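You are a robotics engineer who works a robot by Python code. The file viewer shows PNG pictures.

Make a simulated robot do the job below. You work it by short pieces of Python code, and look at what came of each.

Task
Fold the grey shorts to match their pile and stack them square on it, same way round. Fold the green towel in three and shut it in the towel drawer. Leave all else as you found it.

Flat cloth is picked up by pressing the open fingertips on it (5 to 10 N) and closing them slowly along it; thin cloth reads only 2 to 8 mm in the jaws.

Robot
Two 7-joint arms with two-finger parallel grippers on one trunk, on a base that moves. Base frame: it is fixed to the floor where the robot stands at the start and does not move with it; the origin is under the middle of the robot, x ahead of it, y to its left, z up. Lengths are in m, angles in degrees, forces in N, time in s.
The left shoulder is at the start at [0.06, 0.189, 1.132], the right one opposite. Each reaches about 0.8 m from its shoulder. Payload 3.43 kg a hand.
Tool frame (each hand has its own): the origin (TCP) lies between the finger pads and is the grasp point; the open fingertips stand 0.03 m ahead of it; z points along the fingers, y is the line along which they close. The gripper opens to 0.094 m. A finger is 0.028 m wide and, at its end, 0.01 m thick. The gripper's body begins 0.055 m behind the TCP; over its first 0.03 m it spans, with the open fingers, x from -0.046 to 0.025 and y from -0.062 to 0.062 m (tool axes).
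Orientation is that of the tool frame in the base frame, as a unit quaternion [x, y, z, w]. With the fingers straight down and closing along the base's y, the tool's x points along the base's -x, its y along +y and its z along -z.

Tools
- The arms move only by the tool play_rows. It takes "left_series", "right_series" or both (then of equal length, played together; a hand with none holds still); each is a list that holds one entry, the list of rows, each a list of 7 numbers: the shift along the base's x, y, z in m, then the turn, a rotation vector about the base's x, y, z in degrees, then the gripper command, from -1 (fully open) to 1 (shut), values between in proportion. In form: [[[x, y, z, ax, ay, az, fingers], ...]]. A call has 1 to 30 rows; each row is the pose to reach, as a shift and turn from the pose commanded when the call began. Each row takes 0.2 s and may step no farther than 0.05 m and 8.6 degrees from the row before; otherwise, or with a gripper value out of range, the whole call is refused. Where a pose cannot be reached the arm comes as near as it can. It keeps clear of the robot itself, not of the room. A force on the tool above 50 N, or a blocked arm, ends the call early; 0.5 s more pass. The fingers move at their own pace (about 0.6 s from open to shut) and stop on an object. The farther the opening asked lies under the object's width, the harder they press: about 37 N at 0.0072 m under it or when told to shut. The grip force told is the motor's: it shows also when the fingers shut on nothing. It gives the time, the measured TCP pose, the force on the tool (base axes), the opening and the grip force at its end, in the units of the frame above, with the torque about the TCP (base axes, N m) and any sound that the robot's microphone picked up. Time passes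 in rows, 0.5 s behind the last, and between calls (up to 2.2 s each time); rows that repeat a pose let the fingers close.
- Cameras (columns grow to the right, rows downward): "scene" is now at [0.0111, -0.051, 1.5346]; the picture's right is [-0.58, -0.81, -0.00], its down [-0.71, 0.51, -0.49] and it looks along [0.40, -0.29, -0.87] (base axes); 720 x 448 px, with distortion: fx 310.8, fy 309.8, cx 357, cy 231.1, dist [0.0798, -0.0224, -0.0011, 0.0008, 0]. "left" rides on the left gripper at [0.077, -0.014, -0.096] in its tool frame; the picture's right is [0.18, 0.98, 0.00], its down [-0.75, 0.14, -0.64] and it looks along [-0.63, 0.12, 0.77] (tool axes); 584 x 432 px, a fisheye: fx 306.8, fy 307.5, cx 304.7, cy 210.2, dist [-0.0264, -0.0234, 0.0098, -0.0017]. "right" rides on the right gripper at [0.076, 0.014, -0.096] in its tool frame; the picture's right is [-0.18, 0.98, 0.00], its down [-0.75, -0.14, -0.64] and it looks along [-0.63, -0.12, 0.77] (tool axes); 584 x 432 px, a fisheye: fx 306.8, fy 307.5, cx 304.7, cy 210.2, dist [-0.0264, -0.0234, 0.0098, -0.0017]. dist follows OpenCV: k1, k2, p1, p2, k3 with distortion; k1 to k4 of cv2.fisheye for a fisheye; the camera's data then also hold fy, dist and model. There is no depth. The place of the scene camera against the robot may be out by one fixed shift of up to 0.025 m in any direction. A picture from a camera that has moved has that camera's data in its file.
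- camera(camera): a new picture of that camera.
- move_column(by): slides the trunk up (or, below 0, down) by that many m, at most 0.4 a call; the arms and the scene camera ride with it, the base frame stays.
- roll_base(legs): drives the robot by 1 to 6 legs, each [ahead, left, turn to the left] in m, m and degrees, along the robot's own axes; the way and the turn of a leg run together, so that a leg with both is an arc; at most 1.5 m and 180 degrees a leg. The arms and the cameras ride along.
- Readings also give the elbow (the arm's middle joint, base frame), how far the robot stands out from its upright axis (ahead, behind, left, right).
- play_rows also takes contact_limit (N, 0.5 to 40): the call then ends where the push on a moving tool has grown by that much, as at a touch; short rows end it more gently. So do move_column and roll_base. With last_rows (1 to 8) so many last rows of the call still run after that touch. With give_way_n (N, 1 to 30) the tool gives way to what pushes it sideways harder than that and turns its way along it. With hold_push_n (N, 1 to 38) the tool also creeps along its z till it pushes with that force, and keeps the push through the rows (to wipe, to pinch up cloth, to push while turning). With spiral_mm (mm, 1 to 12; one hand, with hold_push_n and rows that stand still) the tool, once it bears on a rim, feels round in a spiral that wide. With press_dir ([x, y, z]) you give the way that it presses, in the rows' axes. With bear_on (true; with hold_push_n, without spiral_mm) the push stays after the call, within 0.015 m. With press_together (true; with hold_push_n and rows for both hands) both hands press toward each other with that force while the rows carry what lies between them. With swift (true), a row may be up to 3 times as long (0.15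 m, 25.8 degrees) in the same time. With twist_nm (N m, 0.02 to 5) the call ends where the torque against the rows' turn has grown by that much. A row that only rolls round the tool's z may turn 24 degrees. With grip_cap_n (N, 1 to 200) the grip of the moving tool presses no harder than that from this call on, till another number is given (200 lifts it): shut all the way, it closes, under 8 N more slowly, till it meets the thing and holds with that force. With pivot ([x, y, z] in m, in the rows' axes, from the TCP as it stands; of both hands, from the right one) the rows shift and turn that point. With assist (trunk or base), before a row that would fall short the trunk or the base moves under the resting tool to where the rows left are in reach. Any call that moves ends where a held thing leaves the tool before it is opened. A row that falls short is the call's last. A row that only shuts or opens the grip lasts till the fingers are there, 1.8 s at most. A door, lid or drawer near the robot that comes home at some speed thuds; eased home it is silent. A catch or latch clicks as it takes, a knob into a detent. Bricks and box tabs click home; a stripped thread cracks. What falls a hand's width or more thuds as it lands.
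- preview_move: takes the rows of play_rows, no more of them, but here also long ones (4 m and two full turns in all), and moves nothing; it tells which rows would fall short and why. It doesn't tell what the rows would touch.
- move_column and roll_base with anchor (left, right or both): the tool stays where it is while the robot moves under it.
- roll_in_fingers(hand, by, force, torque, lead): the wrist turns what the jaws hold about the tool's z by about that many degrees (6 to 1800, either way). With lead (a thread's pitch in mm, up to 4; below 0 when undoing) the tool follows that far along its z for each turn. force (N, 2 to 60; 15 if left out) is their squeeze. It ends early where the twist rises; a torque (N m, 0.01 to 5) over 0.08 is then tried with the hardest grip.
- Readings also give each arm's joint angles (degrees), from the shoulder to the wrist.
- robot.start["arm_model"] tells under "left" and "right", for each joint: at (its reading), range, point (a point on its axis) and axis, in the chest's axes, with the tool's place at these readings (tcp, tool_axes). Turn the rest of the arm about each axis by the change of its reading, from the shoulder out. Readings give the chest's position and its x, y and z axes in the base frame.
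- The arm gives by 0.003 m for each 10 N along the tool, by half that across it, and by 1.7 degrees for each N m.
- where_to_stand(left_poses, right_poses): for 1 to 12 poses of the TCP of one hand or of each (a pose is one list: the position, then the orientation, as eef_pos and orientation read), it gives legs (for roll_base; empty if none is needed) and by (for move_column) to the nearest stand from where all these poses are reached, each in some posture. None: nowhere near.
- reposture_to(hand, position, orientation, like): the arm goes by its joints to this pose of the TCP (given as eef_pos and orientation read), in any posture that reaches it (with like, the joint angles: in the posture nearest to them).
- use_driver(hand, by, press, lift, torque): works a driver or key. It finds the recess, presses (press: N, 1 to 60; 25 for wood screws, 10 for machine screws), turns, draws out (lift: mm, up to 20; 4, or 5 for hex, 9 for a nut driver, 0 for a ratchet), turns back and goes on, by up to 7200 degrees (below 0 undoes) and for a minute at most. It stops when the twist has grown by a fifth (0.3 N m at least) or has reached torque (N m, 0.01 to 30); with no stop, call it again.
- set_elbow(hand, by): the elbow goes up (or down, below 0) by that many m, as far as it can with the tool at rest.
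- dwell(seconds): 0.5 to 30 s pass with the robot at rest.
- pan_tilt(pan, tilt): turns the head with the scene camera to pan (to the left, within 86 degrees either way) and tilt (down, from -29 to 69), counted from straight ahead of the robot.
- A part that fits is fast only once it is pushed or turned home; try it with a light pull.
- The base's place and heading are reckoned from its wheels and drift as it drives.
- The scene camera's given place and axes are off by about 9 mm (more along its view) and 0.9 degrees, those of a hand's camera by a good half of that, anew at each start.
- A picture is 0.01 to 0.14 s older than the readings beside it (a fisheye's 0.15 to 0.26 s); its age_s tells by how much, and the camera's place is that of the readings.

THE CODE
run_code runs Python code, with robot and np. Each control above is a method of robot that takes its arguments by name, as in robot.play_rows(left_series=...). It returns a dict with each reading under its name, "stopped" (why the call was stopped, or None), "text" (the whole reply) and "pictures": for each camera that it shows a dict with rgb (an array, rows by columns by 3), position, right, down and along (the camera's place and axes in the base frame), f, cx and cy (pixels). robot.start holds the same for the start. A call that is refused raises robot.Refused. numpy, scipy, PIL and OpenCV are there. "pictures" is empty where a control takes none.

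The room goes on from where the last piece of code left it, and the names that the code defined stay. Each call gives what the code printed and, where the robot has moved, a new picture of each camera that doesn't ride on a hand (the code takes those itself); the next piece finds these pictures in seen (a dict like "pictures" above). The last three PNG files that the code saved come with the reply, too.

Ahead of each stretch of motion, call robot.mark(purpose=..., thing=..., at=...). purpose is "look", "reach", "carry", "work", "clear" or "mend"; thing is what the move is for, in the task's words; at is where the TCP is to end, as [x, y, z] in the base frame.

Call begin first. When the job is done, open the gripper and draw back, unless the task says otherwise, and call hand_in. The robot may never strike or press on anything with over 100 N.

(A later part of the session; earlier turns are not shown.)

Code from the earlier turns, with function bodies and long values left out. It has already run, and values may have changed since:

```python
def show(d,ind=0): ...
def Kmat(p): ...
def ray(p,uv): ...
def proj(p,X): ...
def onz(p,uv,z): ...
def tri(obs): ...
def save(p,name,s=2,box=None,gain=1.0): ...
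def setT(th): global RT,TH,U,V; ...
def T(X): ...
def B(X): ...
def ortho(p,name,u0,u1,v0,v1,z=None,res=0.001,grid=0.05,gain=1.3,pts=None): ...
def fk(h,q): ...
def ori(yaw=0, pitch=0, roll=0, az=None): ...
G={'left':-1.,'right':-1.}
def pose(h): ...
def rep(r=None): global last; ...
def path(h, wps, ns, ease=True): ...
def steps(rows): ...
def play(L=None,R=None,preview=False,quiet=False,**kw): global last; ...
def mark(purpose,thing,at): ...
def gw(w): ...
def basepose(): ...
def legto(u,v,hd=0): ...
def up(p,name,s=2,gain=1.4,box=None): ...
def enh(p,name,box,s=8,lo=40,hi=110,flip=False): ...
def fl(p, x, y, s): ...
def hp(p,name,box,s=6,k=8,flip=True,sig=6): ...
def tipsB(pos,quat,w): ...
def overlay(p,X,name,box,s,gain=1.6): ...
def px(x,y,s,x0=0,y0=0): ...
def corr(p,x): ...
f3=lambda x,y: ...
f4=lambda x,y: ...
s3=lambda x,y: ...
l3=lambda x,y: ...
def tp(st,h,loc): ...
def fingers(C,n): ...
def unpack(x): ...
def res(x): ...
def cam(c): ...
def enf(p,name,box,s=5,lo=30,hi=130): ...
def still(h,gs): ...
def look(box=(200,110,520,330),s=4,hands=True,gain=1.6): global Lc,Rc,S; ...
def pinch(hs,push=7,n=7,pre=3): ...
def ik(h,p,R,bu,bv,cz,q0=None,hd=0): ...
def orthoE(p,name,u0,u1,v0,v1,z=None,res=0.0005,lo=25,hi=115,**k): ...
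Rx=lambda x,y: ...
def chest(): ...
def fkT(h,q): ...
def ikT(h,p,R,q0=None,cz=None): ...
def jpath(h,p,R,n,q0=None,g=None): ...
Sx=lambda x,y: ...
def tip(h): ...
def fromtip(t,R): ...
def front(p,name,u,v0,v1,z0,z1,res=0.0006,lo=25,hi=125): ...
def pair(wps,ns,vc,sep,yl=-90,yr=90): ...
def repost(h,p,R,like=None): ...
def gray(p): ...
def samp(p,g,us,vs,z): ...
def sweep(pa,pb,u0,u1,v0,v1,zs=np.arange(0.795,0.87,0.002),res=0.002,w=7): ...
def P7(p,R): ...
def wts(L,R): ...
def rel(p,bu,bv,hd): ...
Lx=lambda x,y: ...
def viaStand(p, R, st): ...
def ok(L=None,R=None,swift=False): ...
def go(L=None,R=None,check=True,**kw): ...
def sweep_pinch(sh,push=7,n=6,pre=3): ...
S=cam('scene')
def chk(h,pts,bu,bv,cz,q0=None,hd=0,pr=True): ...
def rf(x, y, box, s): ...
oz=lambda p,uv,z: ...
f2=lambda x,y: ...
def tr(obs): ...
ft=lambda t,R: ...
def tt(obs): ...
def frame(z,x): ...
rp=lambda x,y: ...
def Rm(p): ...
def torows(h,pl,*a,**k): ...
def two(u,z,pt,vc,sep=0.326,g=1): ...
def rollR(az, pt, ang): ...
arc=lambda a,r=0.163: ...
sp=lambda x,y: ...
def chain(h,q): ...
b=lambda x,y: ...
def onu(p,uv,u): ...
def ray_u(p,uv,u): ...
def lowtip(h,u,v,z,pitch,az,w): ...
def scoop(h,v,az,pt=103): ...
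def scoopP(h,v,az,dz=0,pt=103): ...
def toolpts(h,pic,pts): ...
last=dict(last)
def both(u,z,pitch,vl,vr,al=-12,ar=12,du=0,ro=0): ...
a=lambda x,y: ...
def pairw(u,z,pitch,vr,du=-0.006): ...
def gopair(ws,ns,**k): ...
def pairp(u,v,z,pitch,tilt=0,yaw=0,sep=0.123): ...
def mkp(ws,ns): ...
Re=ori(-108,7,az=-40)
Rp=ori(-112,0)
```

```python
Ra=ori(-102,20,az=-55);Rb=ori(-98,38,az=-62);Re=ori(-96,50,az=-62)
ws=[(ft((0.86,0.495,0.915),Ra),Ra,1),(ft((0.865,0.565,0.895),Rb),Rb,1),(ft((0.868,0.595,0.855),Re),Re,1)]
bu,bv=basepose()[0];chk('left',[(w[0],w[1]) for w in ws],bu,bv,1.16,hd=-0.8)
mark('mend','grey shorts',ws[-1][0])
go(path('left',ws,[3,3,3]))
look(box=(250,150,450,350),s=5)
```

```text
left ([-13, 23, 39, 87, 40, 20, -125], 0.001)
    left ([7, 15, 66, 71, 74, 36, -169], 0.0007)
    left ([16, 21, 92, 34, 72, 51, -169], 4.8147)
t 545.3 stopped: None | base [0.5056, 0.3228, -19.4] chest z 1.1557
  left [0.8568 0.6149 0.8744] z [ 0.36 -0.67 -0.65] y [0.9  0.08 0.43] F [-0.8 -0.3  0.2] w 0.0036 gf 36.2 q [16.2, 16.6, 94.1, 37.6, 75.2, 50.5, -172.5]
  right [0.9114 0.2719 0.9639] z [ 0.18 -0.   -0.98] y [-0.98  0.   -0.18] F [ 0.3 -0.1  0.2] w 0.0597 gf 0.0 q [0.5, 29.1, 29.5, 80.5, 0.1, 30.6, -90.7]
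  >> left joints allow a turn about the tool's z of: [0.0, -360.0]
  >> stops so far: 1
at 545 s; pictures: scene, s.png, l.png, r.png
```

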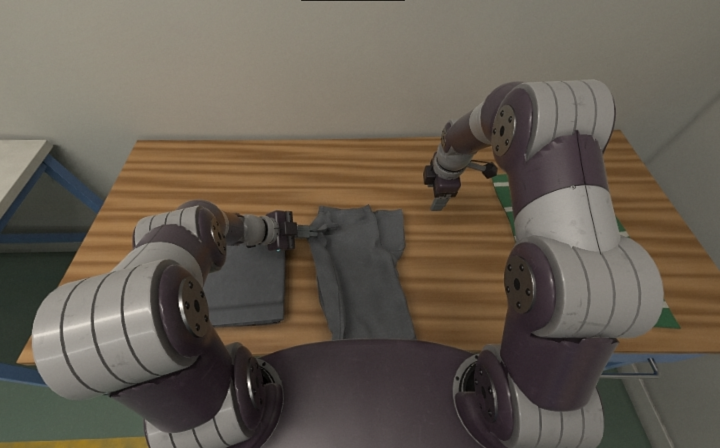

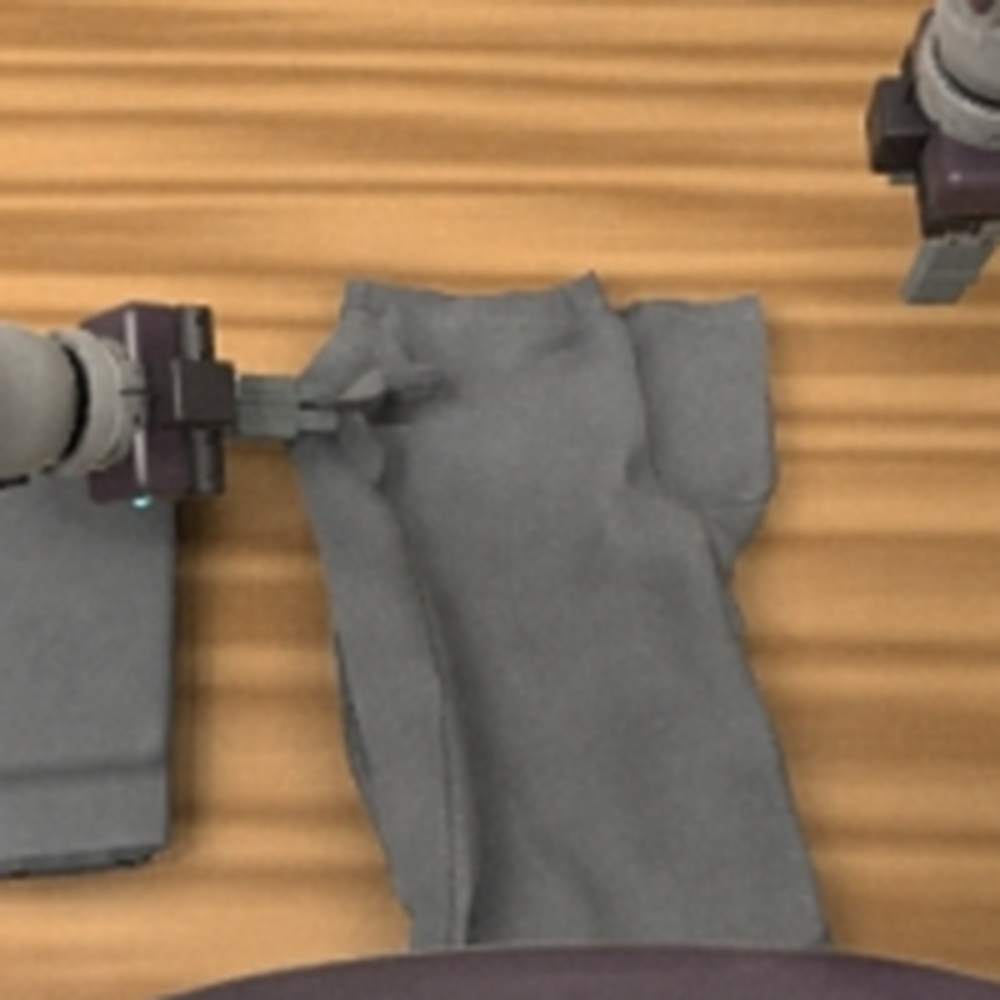

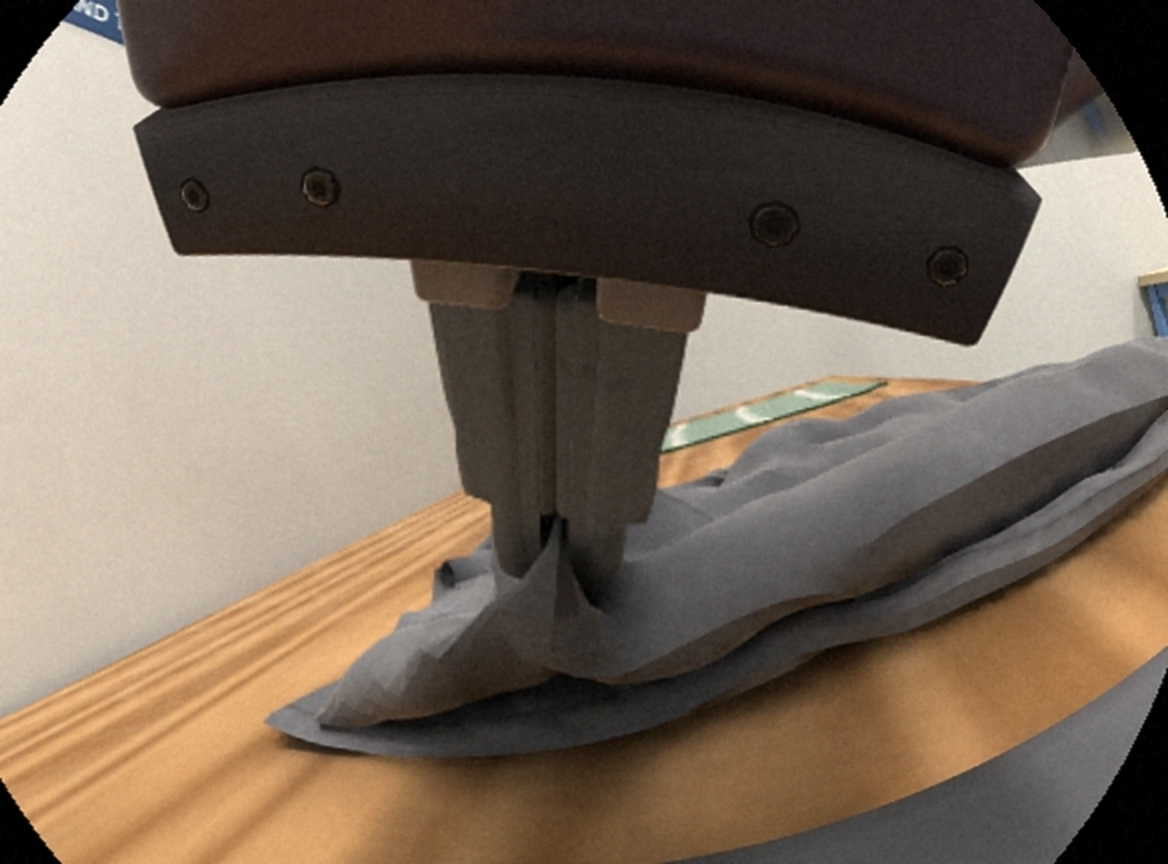

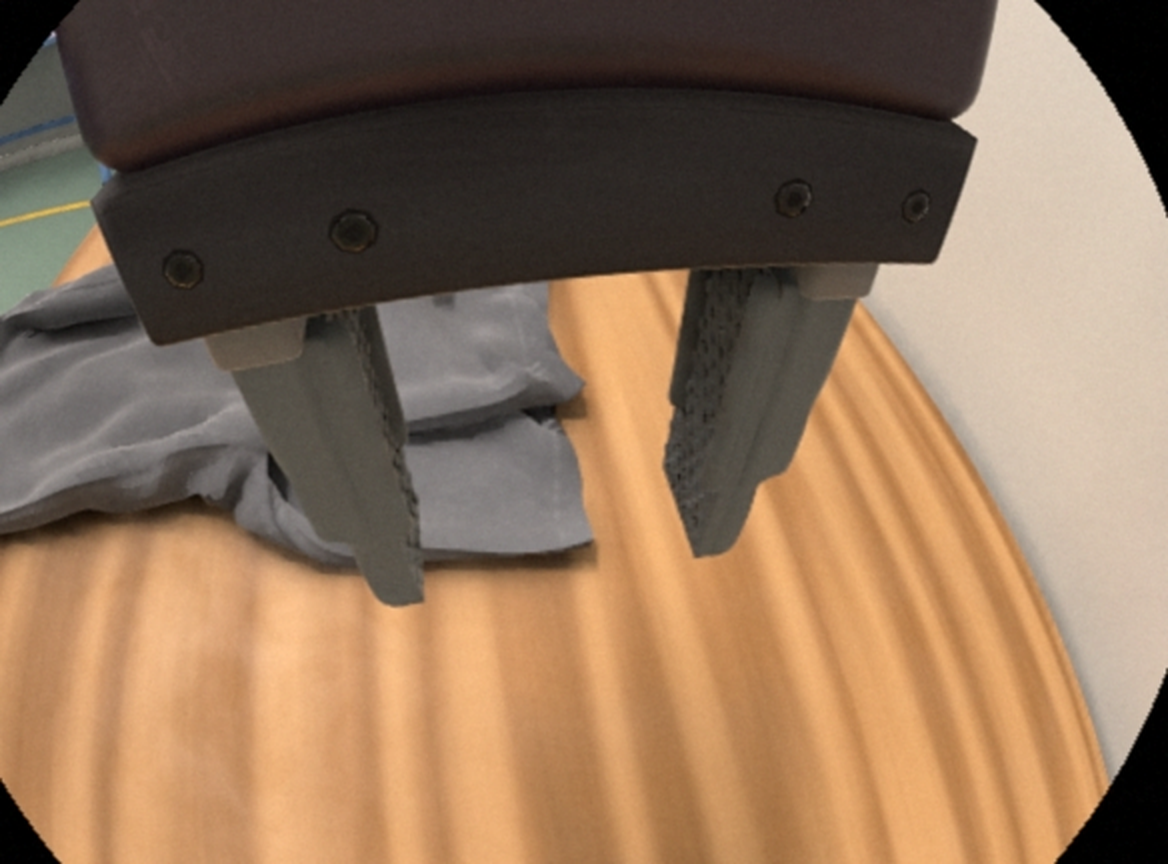

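```python
p,Rr=pose('left')
mark('clear','grey shorts',(0.86,0.68,0.97))
go(path('left',[(p+[0,0.003,0.002],ori(-97,47,az=-62),gw(0.04)),(p+[-0.005,0.04,0.04],ori(-98,32,az=-55),gw(0.058)),((0.86,0.68,0.97),ori(-94,10,az=-20),gw(0.058))],[3,3,4]),quiet=True)
look(box=(250,150,450,350),s=5)
orthoE(S,'o.png',0.55,1.08,0.26,0.72,z=0.815,res=0.0005,lo=45,hi=135)
```

```text
at 548 s; pictures: scene, l.png, r.png, o.png
```

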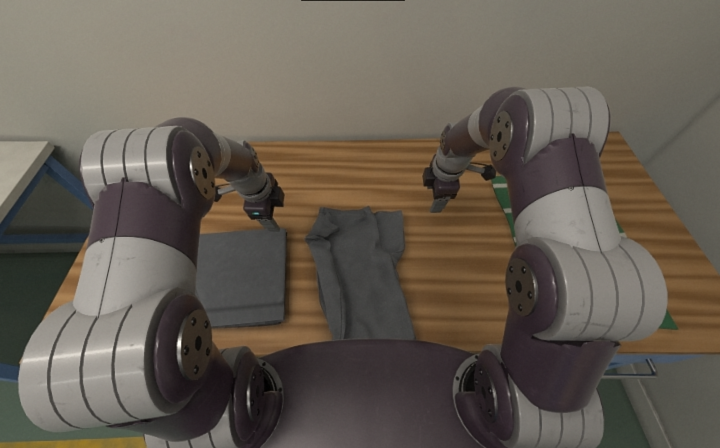

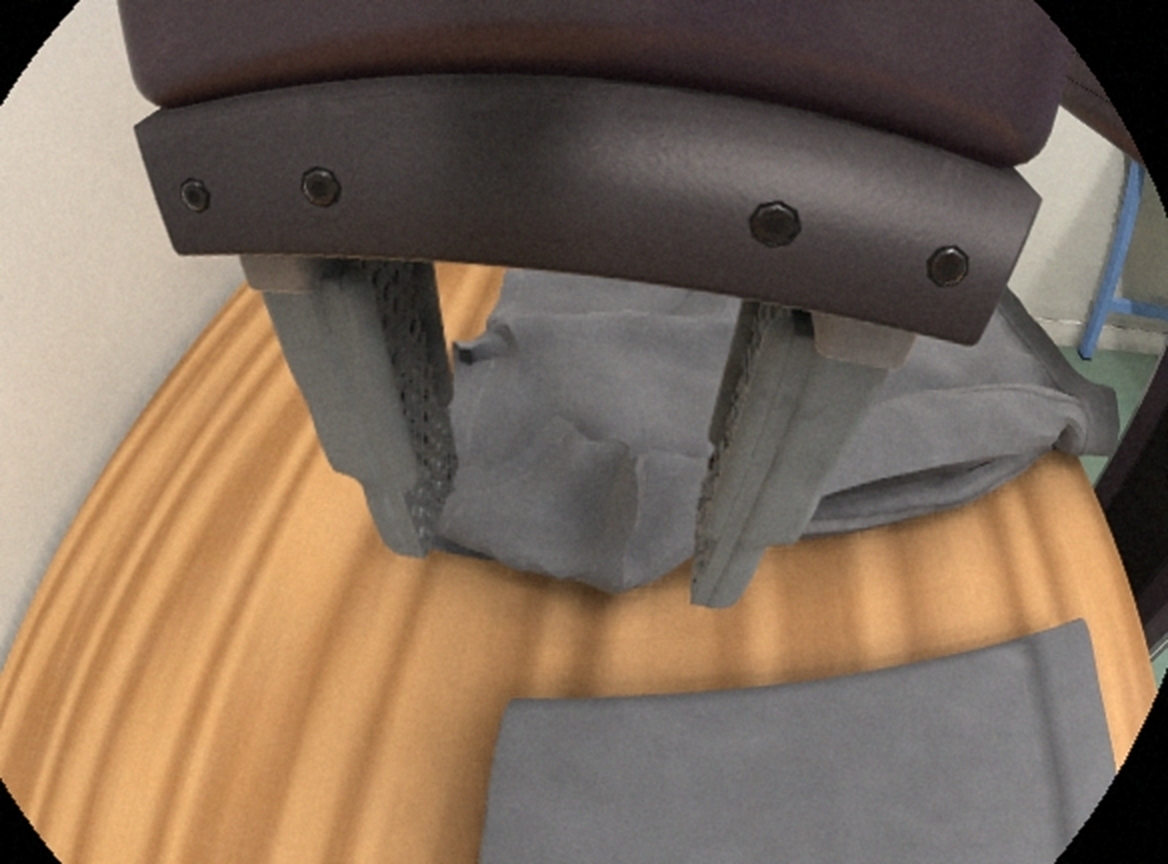

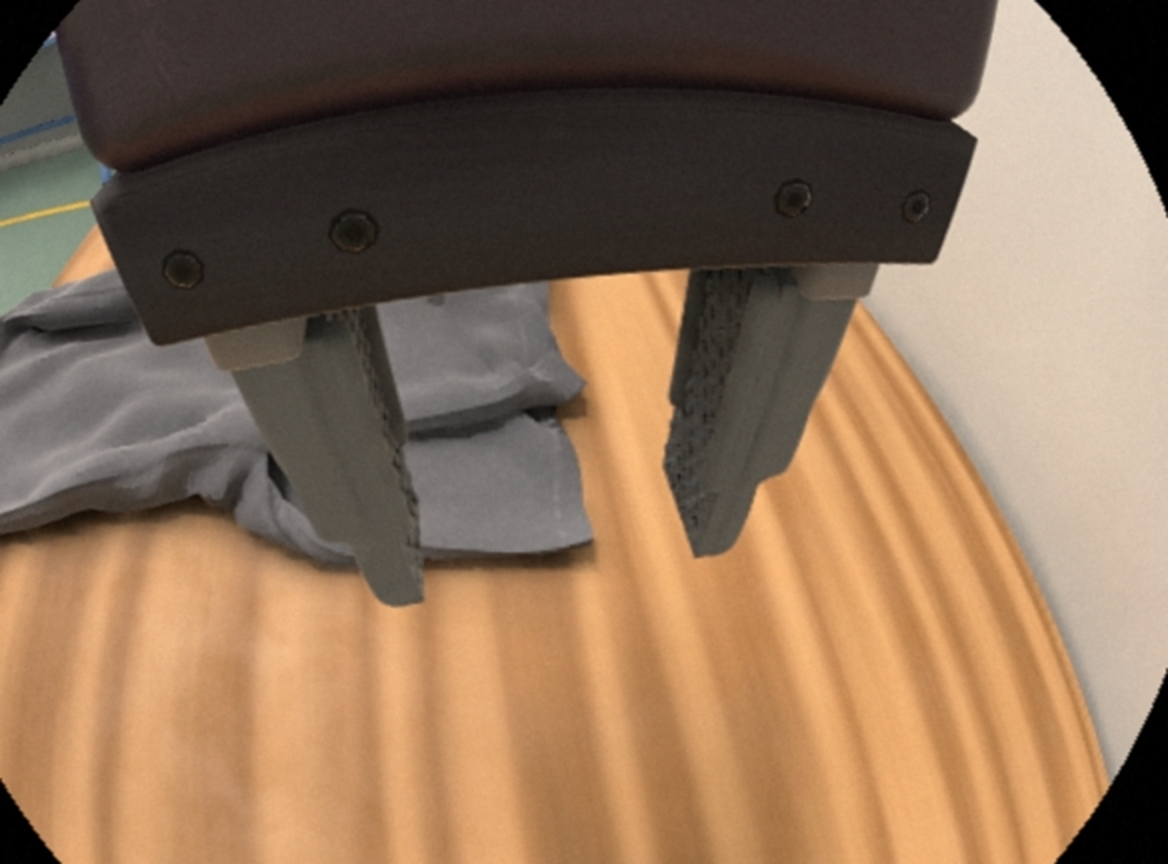

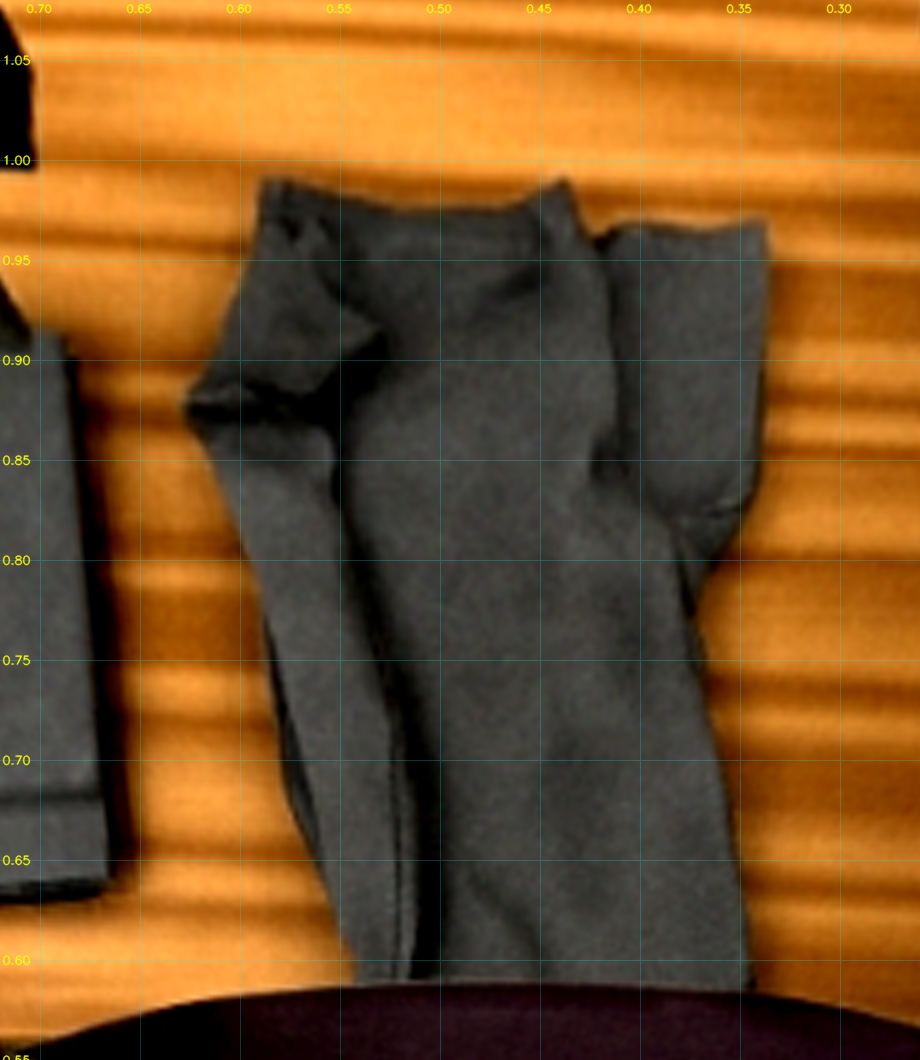

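```python
Rk=ori(-82,0)
mark('mend','grey shorts',(0.885,0.645,0.842))
go(path('left',[((0.895,0.53,0.915),ori(-86,2,az=-20),gw(0.062)),((0.898,0.495,0.875),Rk,gw(0.062)),((0.898,0.50,0.845),Rk,None),((0.892,0.575,0.844),Rk,None),((0.885,0.645,0.841),Rk,None)],[5,2,2,4,4]))
look(box=(250,150,450,350),s=5)
```

```text
t 551.9 stopped: None | base [0.5056, 0.3228, -19.4] chest z 1.1627
  left [0.8851 0.6446 0.8409] z [ 0.  0. -1.] y [0.99 0.14 0.  ] F [ 0.1 -0.7  0.6] w 0.0605 gf 0.3 q [-1.1, 39.2, 51.3, 54.8, 0.0, 34.5, -80.4]
  right [0.9117 0.2719 0.9635] z [ 0.18 -0.   -0.98] y [-0.98  0.   -0.18] F [ 0.  -0.4  0.3] w 0.0597 gf 0.1 q [0.5, 27.8, 33.9, 77.2, 0.1, 30.7, -90.7]
  >> left joints allow a turn about the tool's z of: [90.0, -250.0]
  >> stops so far: 1
at 552 s; pictures: scene, s.png, l.png, r.png
```

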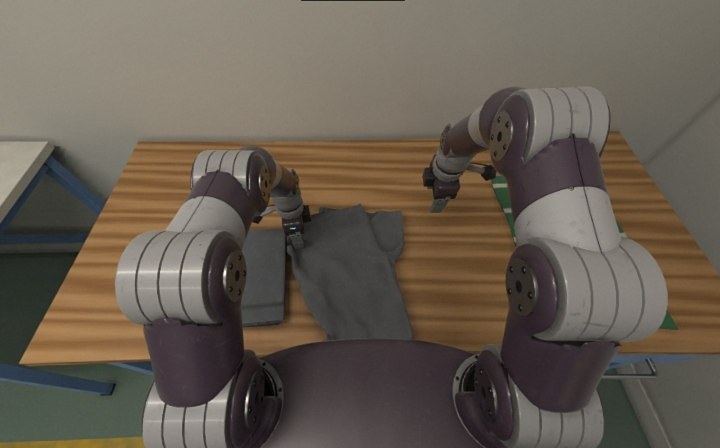

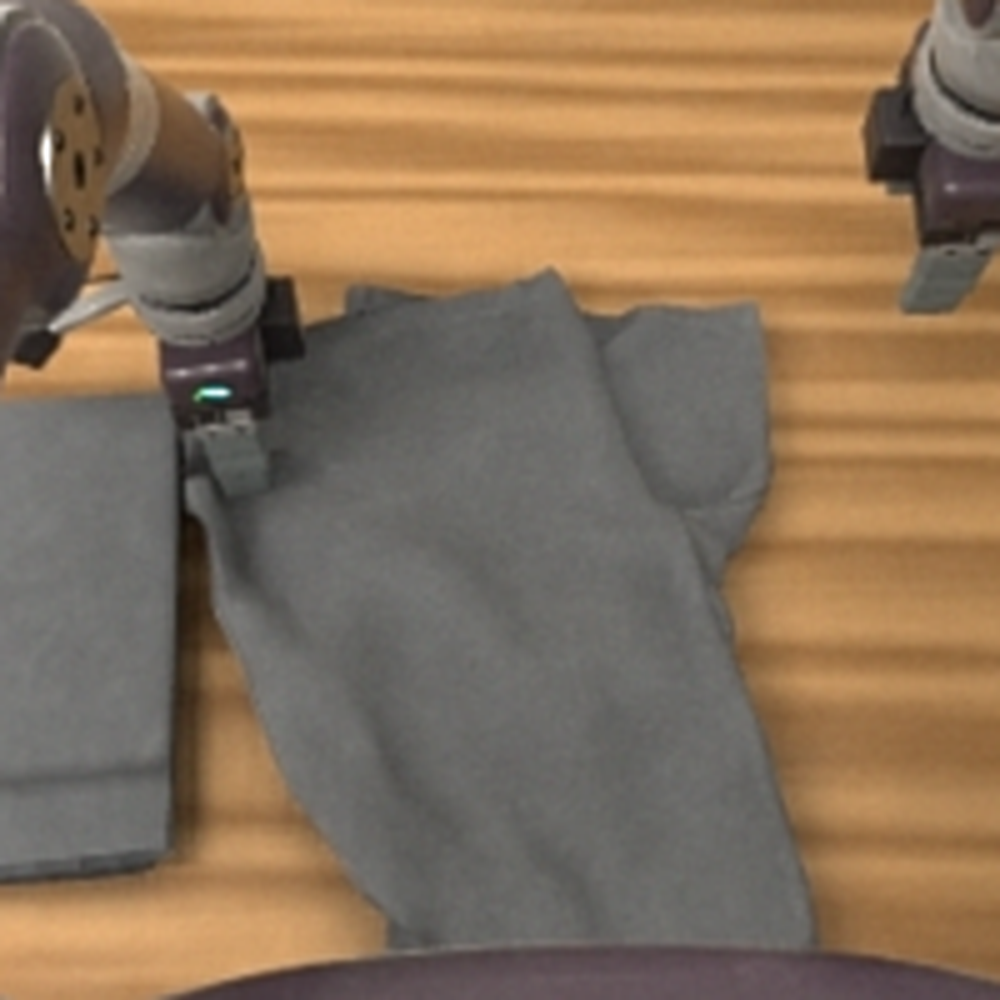

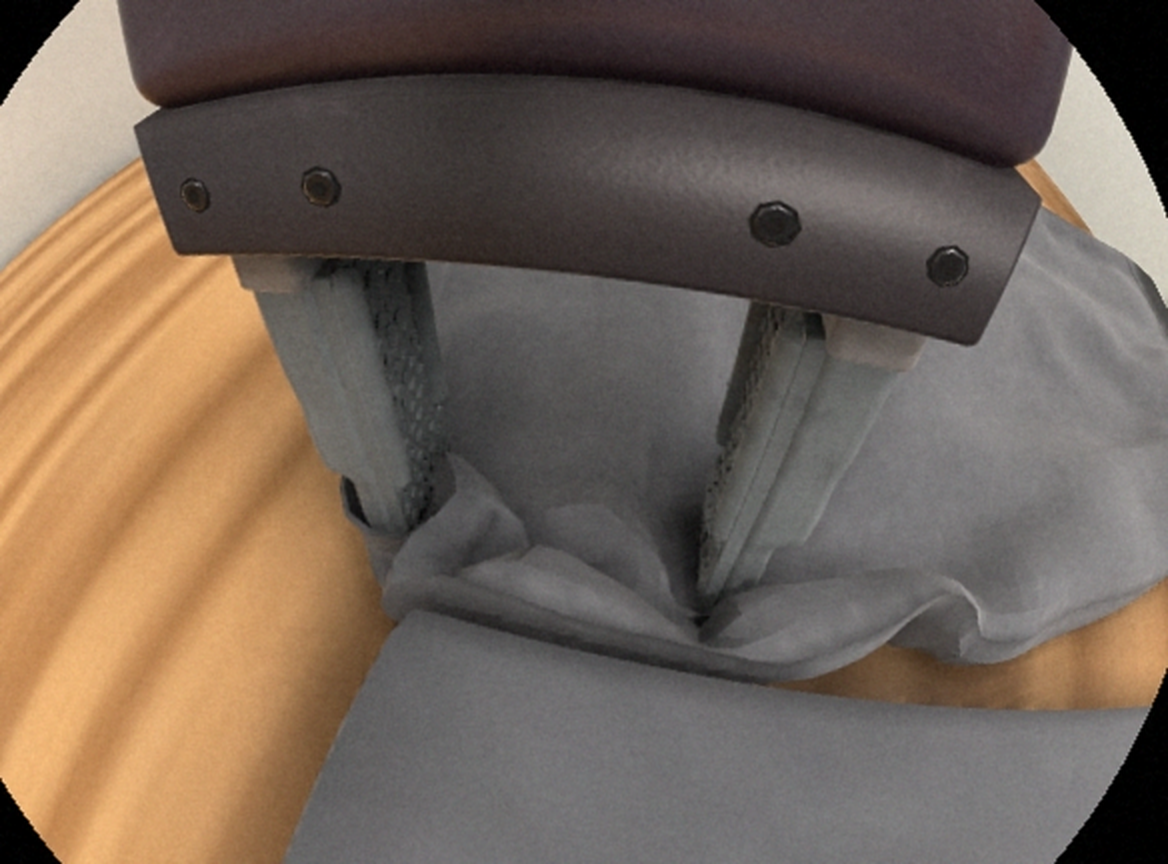

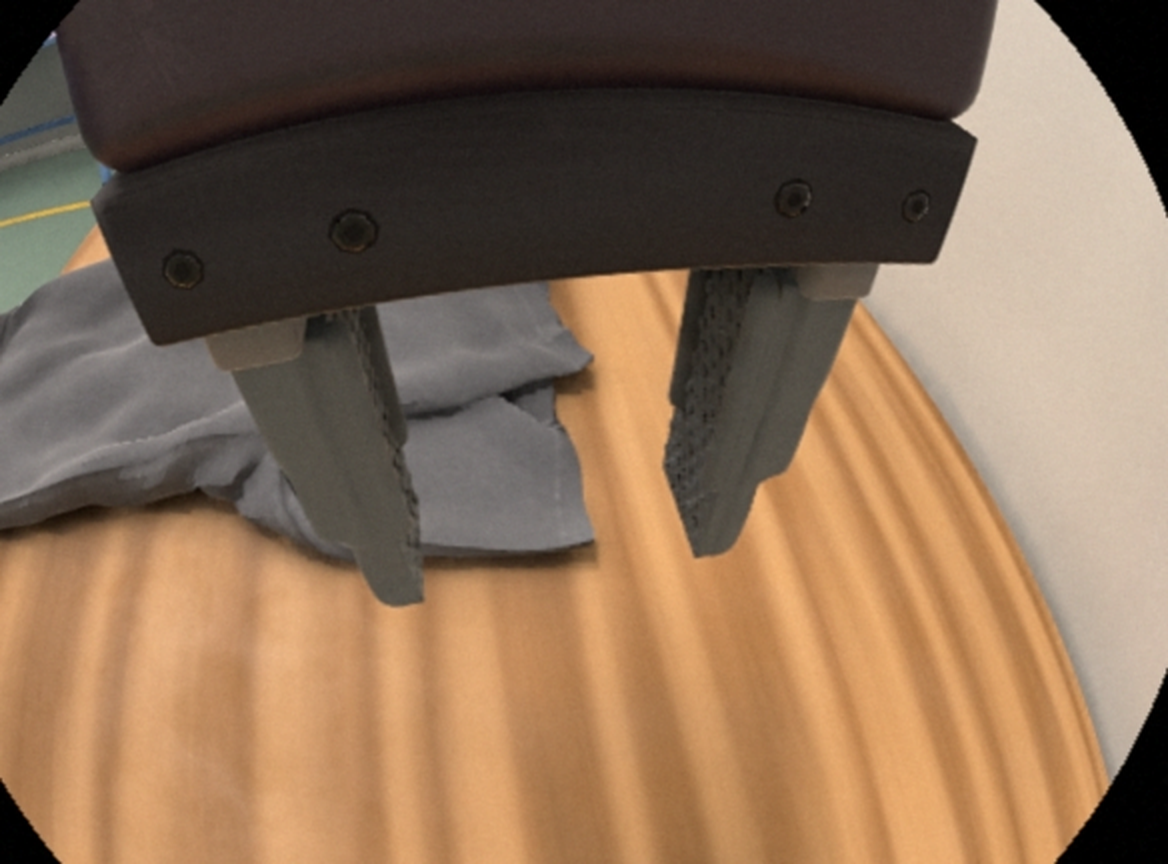

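```python
orthoE(S,'o.png',0.55,1.08,0.26,0.72,z=0.815,res=0.0005,lo=45,hi=135)
bu,bv=basepose()[0]
chk('right',[((0.90,0.455,0.84),ori(105,0)),((0.95,0.475,0.84),ori(105,0)),((0.89,0.35,0.86),ori(90,0))],bu,bv,1.16,hd=-0.8)
```

```text
right ([-21, 58, 25, 56, 0, 41, -84], 0.0003)
    right ([-22, 81, -2, 50, 0, 52, -84], 0.003)
    right ([-10, 57, 9, 82, 0, 31, -81], 0.0003)
at 552 s; pictures: o.png
```

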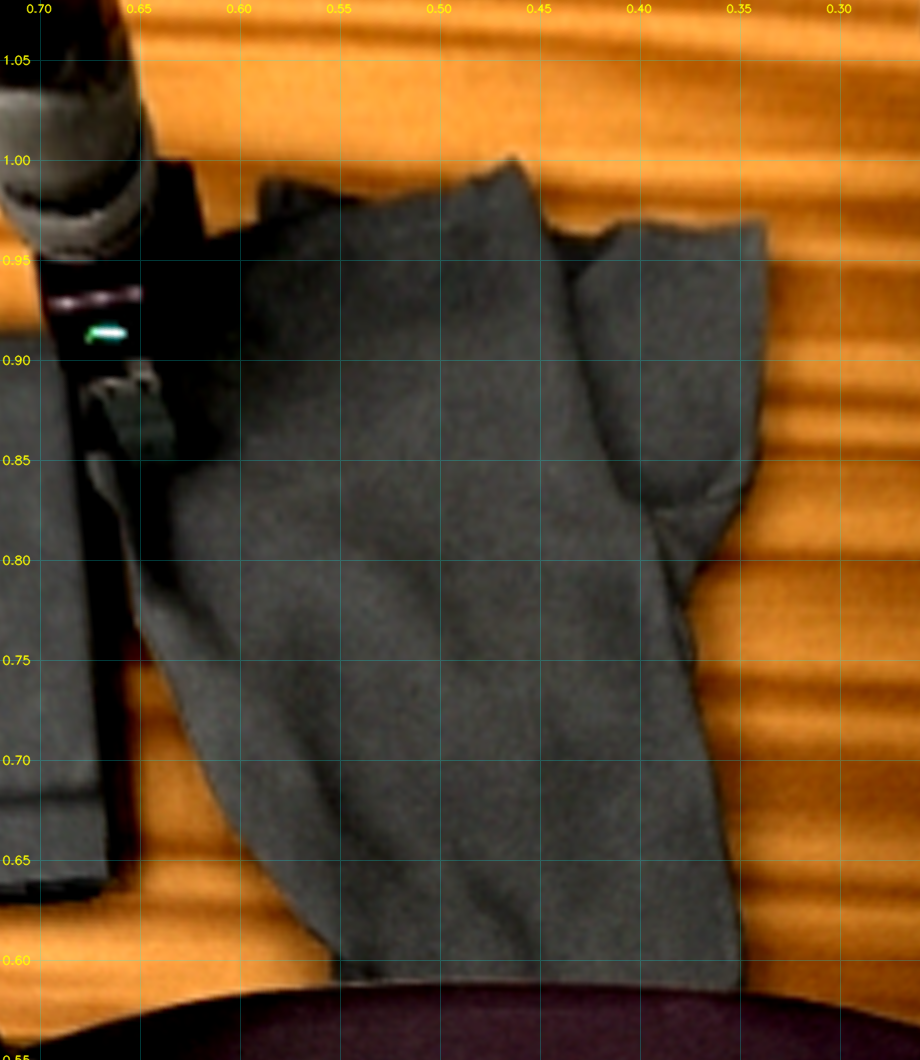

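```python
Rp=ori(107,0)
mark('mend','grey shorts',(0.895,0.452,0.84))
go(still('left',[G['left']]*9),path('right',[((0.897,0.42,0.90),ori(103,2,az=0),gw(0.058)),((0.895,0.452,0.86),Rp,gw(0.058)),((0.895,0.452,0.845),Rp,gw(0.058))],[5,3,1]),quiet=True)
pinch(['right'],7,7,3)
if last['right_width']>0.001:
    mark('mend','grey shorts',(0.872,0.348,0.85))
    pL,RL=pose('left')
    go(path('left',[(pL+[0,0,0.004],RL,None),(pL+[0.005,0.003,0.004],RL,None)],[2,7]),path('right',[((0.892,0.44,0.86),Rp,1),((0.882,0.39,0.865),ori(98,0),1),((0.872,0.348,0.852),ori(90,0),1)],[2,4,3]))
look(box=(250,150,450,350),s=5)
```

```text
t 559.2 stopped: None | base [0.5056, 0.3228, -19.4] chest z 1.1626
  left [0.8851 0.6446 0.8411] z [ 0.  0. -1.] y [0.99 0.14 0.  ] F [-0.3 -0.5  0.6] w 0.0605 gf 0.0 q [-1.2, 39.4, 51.1, 54.6, -0.2, 34.7, -80.2]
  right [0.8948 0.4533 0.8374] z [ 0.  0. -1.] y [-0.96 -0.29 -0.  ] F [-1.9  0.5  7.3] w 0.0037 gf 37.2 q [-21.3, 55.4, 28.6, 58.1, 0.1, 37.7, -86.4]
  >> right joints allow a turn about the tool's z of: [250.0, -80.0]
  >> stops so far: 1
t 562.0 stopped: None | base [0.5056, 0.3228, -19.4] chest z 1.1625
  left [0.8888 0.6396 0.8442] z [-0.01 -0.03 -1.  ] y [ 0.99  0.11 -0.01] F [ -5.4 -30.    1. ] w 0.0619 gf 0.0 q [-1.0, 40.0, 50.1, 54.0, 2.9, 36.4, -84.6]
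  right [0.8742 0.3544 0.8502] z [ 0.01  0.03 -1.  ] y [-1.    0.   -0.01] F [ 5.1 30.6 -0.4] w 0.0036 gf 37.0 q [-9.6, 43.5, 35.7, 70.7, 3.0, 29.3, -83.4]
  >> left joints allow a turn about the tool's z of: [90.0, -250.0]
  >> right joints allow a turn about the tool's z of: [250.0, -90.0]
  >> stops so far: 1
at 562 s; pictures: scene, s.png, l.png, r.png
```

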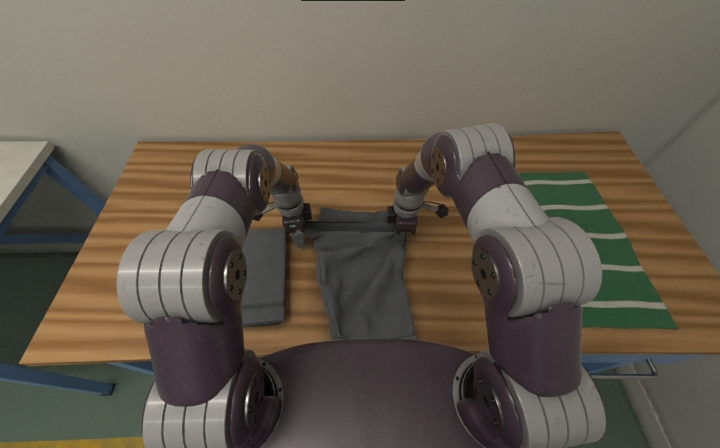

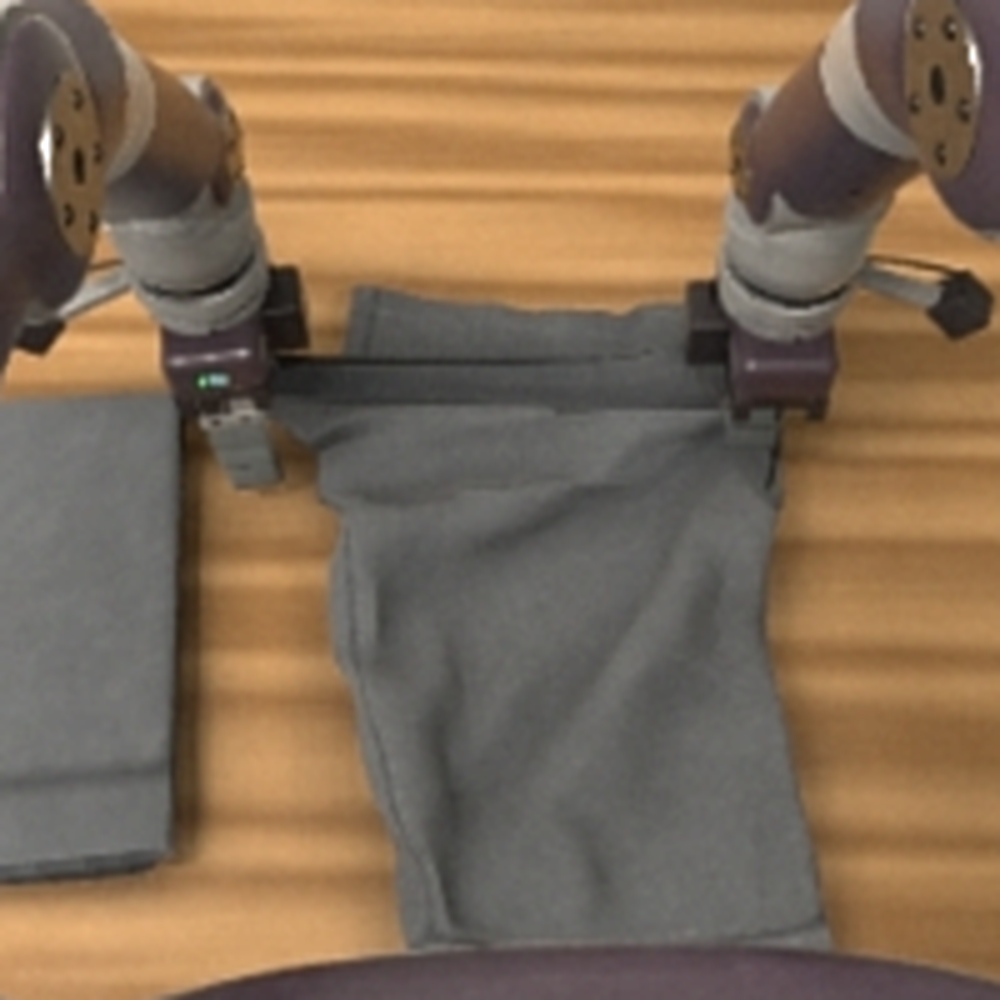

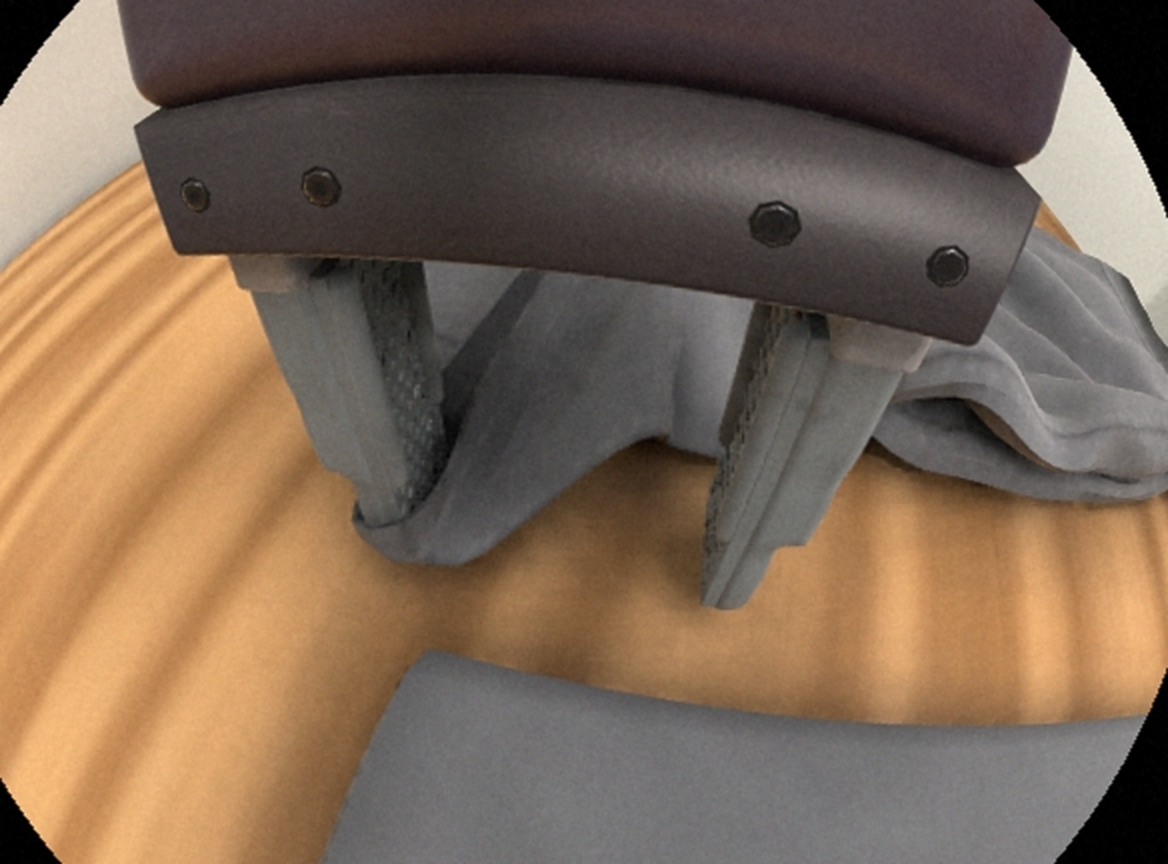

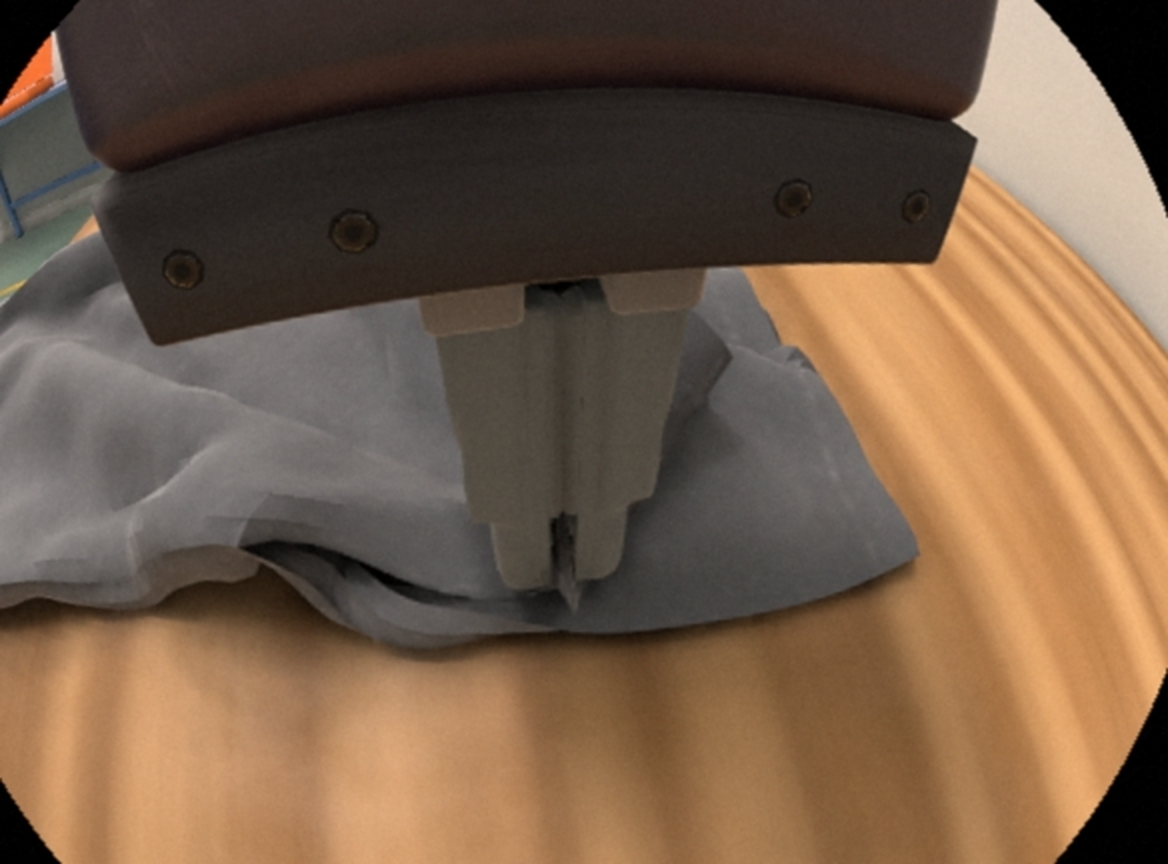

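```python
mark('mend','grey shorts',(0.915,0.572,0.846))
go(path('left',[((0.895,0.61,0.846),ori(-84,0),None),((0.915,0.572,0.846),ori(-88,0),None)],[2,3]))
look(box=(250,150,450,350),s=5)
```

```text
t 563.8 stopped: None | base [0.5056, 0.3228, -19.4] chest z 1.1625
  left [0.9171 0.5798 0.8462] z [ 0.02  0.03 -1.  ] y [1.   0.07 0.02] F [-0.9  0.4  0.4] w 0.0627 gf 0.1 q [-9.6, 46.7, 44.3, 47.9, -2.9, 40.4, -73.8]
  right [0.8716 0.347  0.8486] z [-0.01 -0.   -1.  ] y [-1.    0.    0.01] F [-0.2  0.2  0. ] w 0.0036 gf 37.0 q [-9.5, 43.7, 35.7, 70.8, -0.3, 30.0, -80.6]
  >> left joints allow a turn about the tool's z of: [90.0, -240.0]
  >> stops so far: 1
at 564 s; pictures: scene, s.png, l.png, r.png
```

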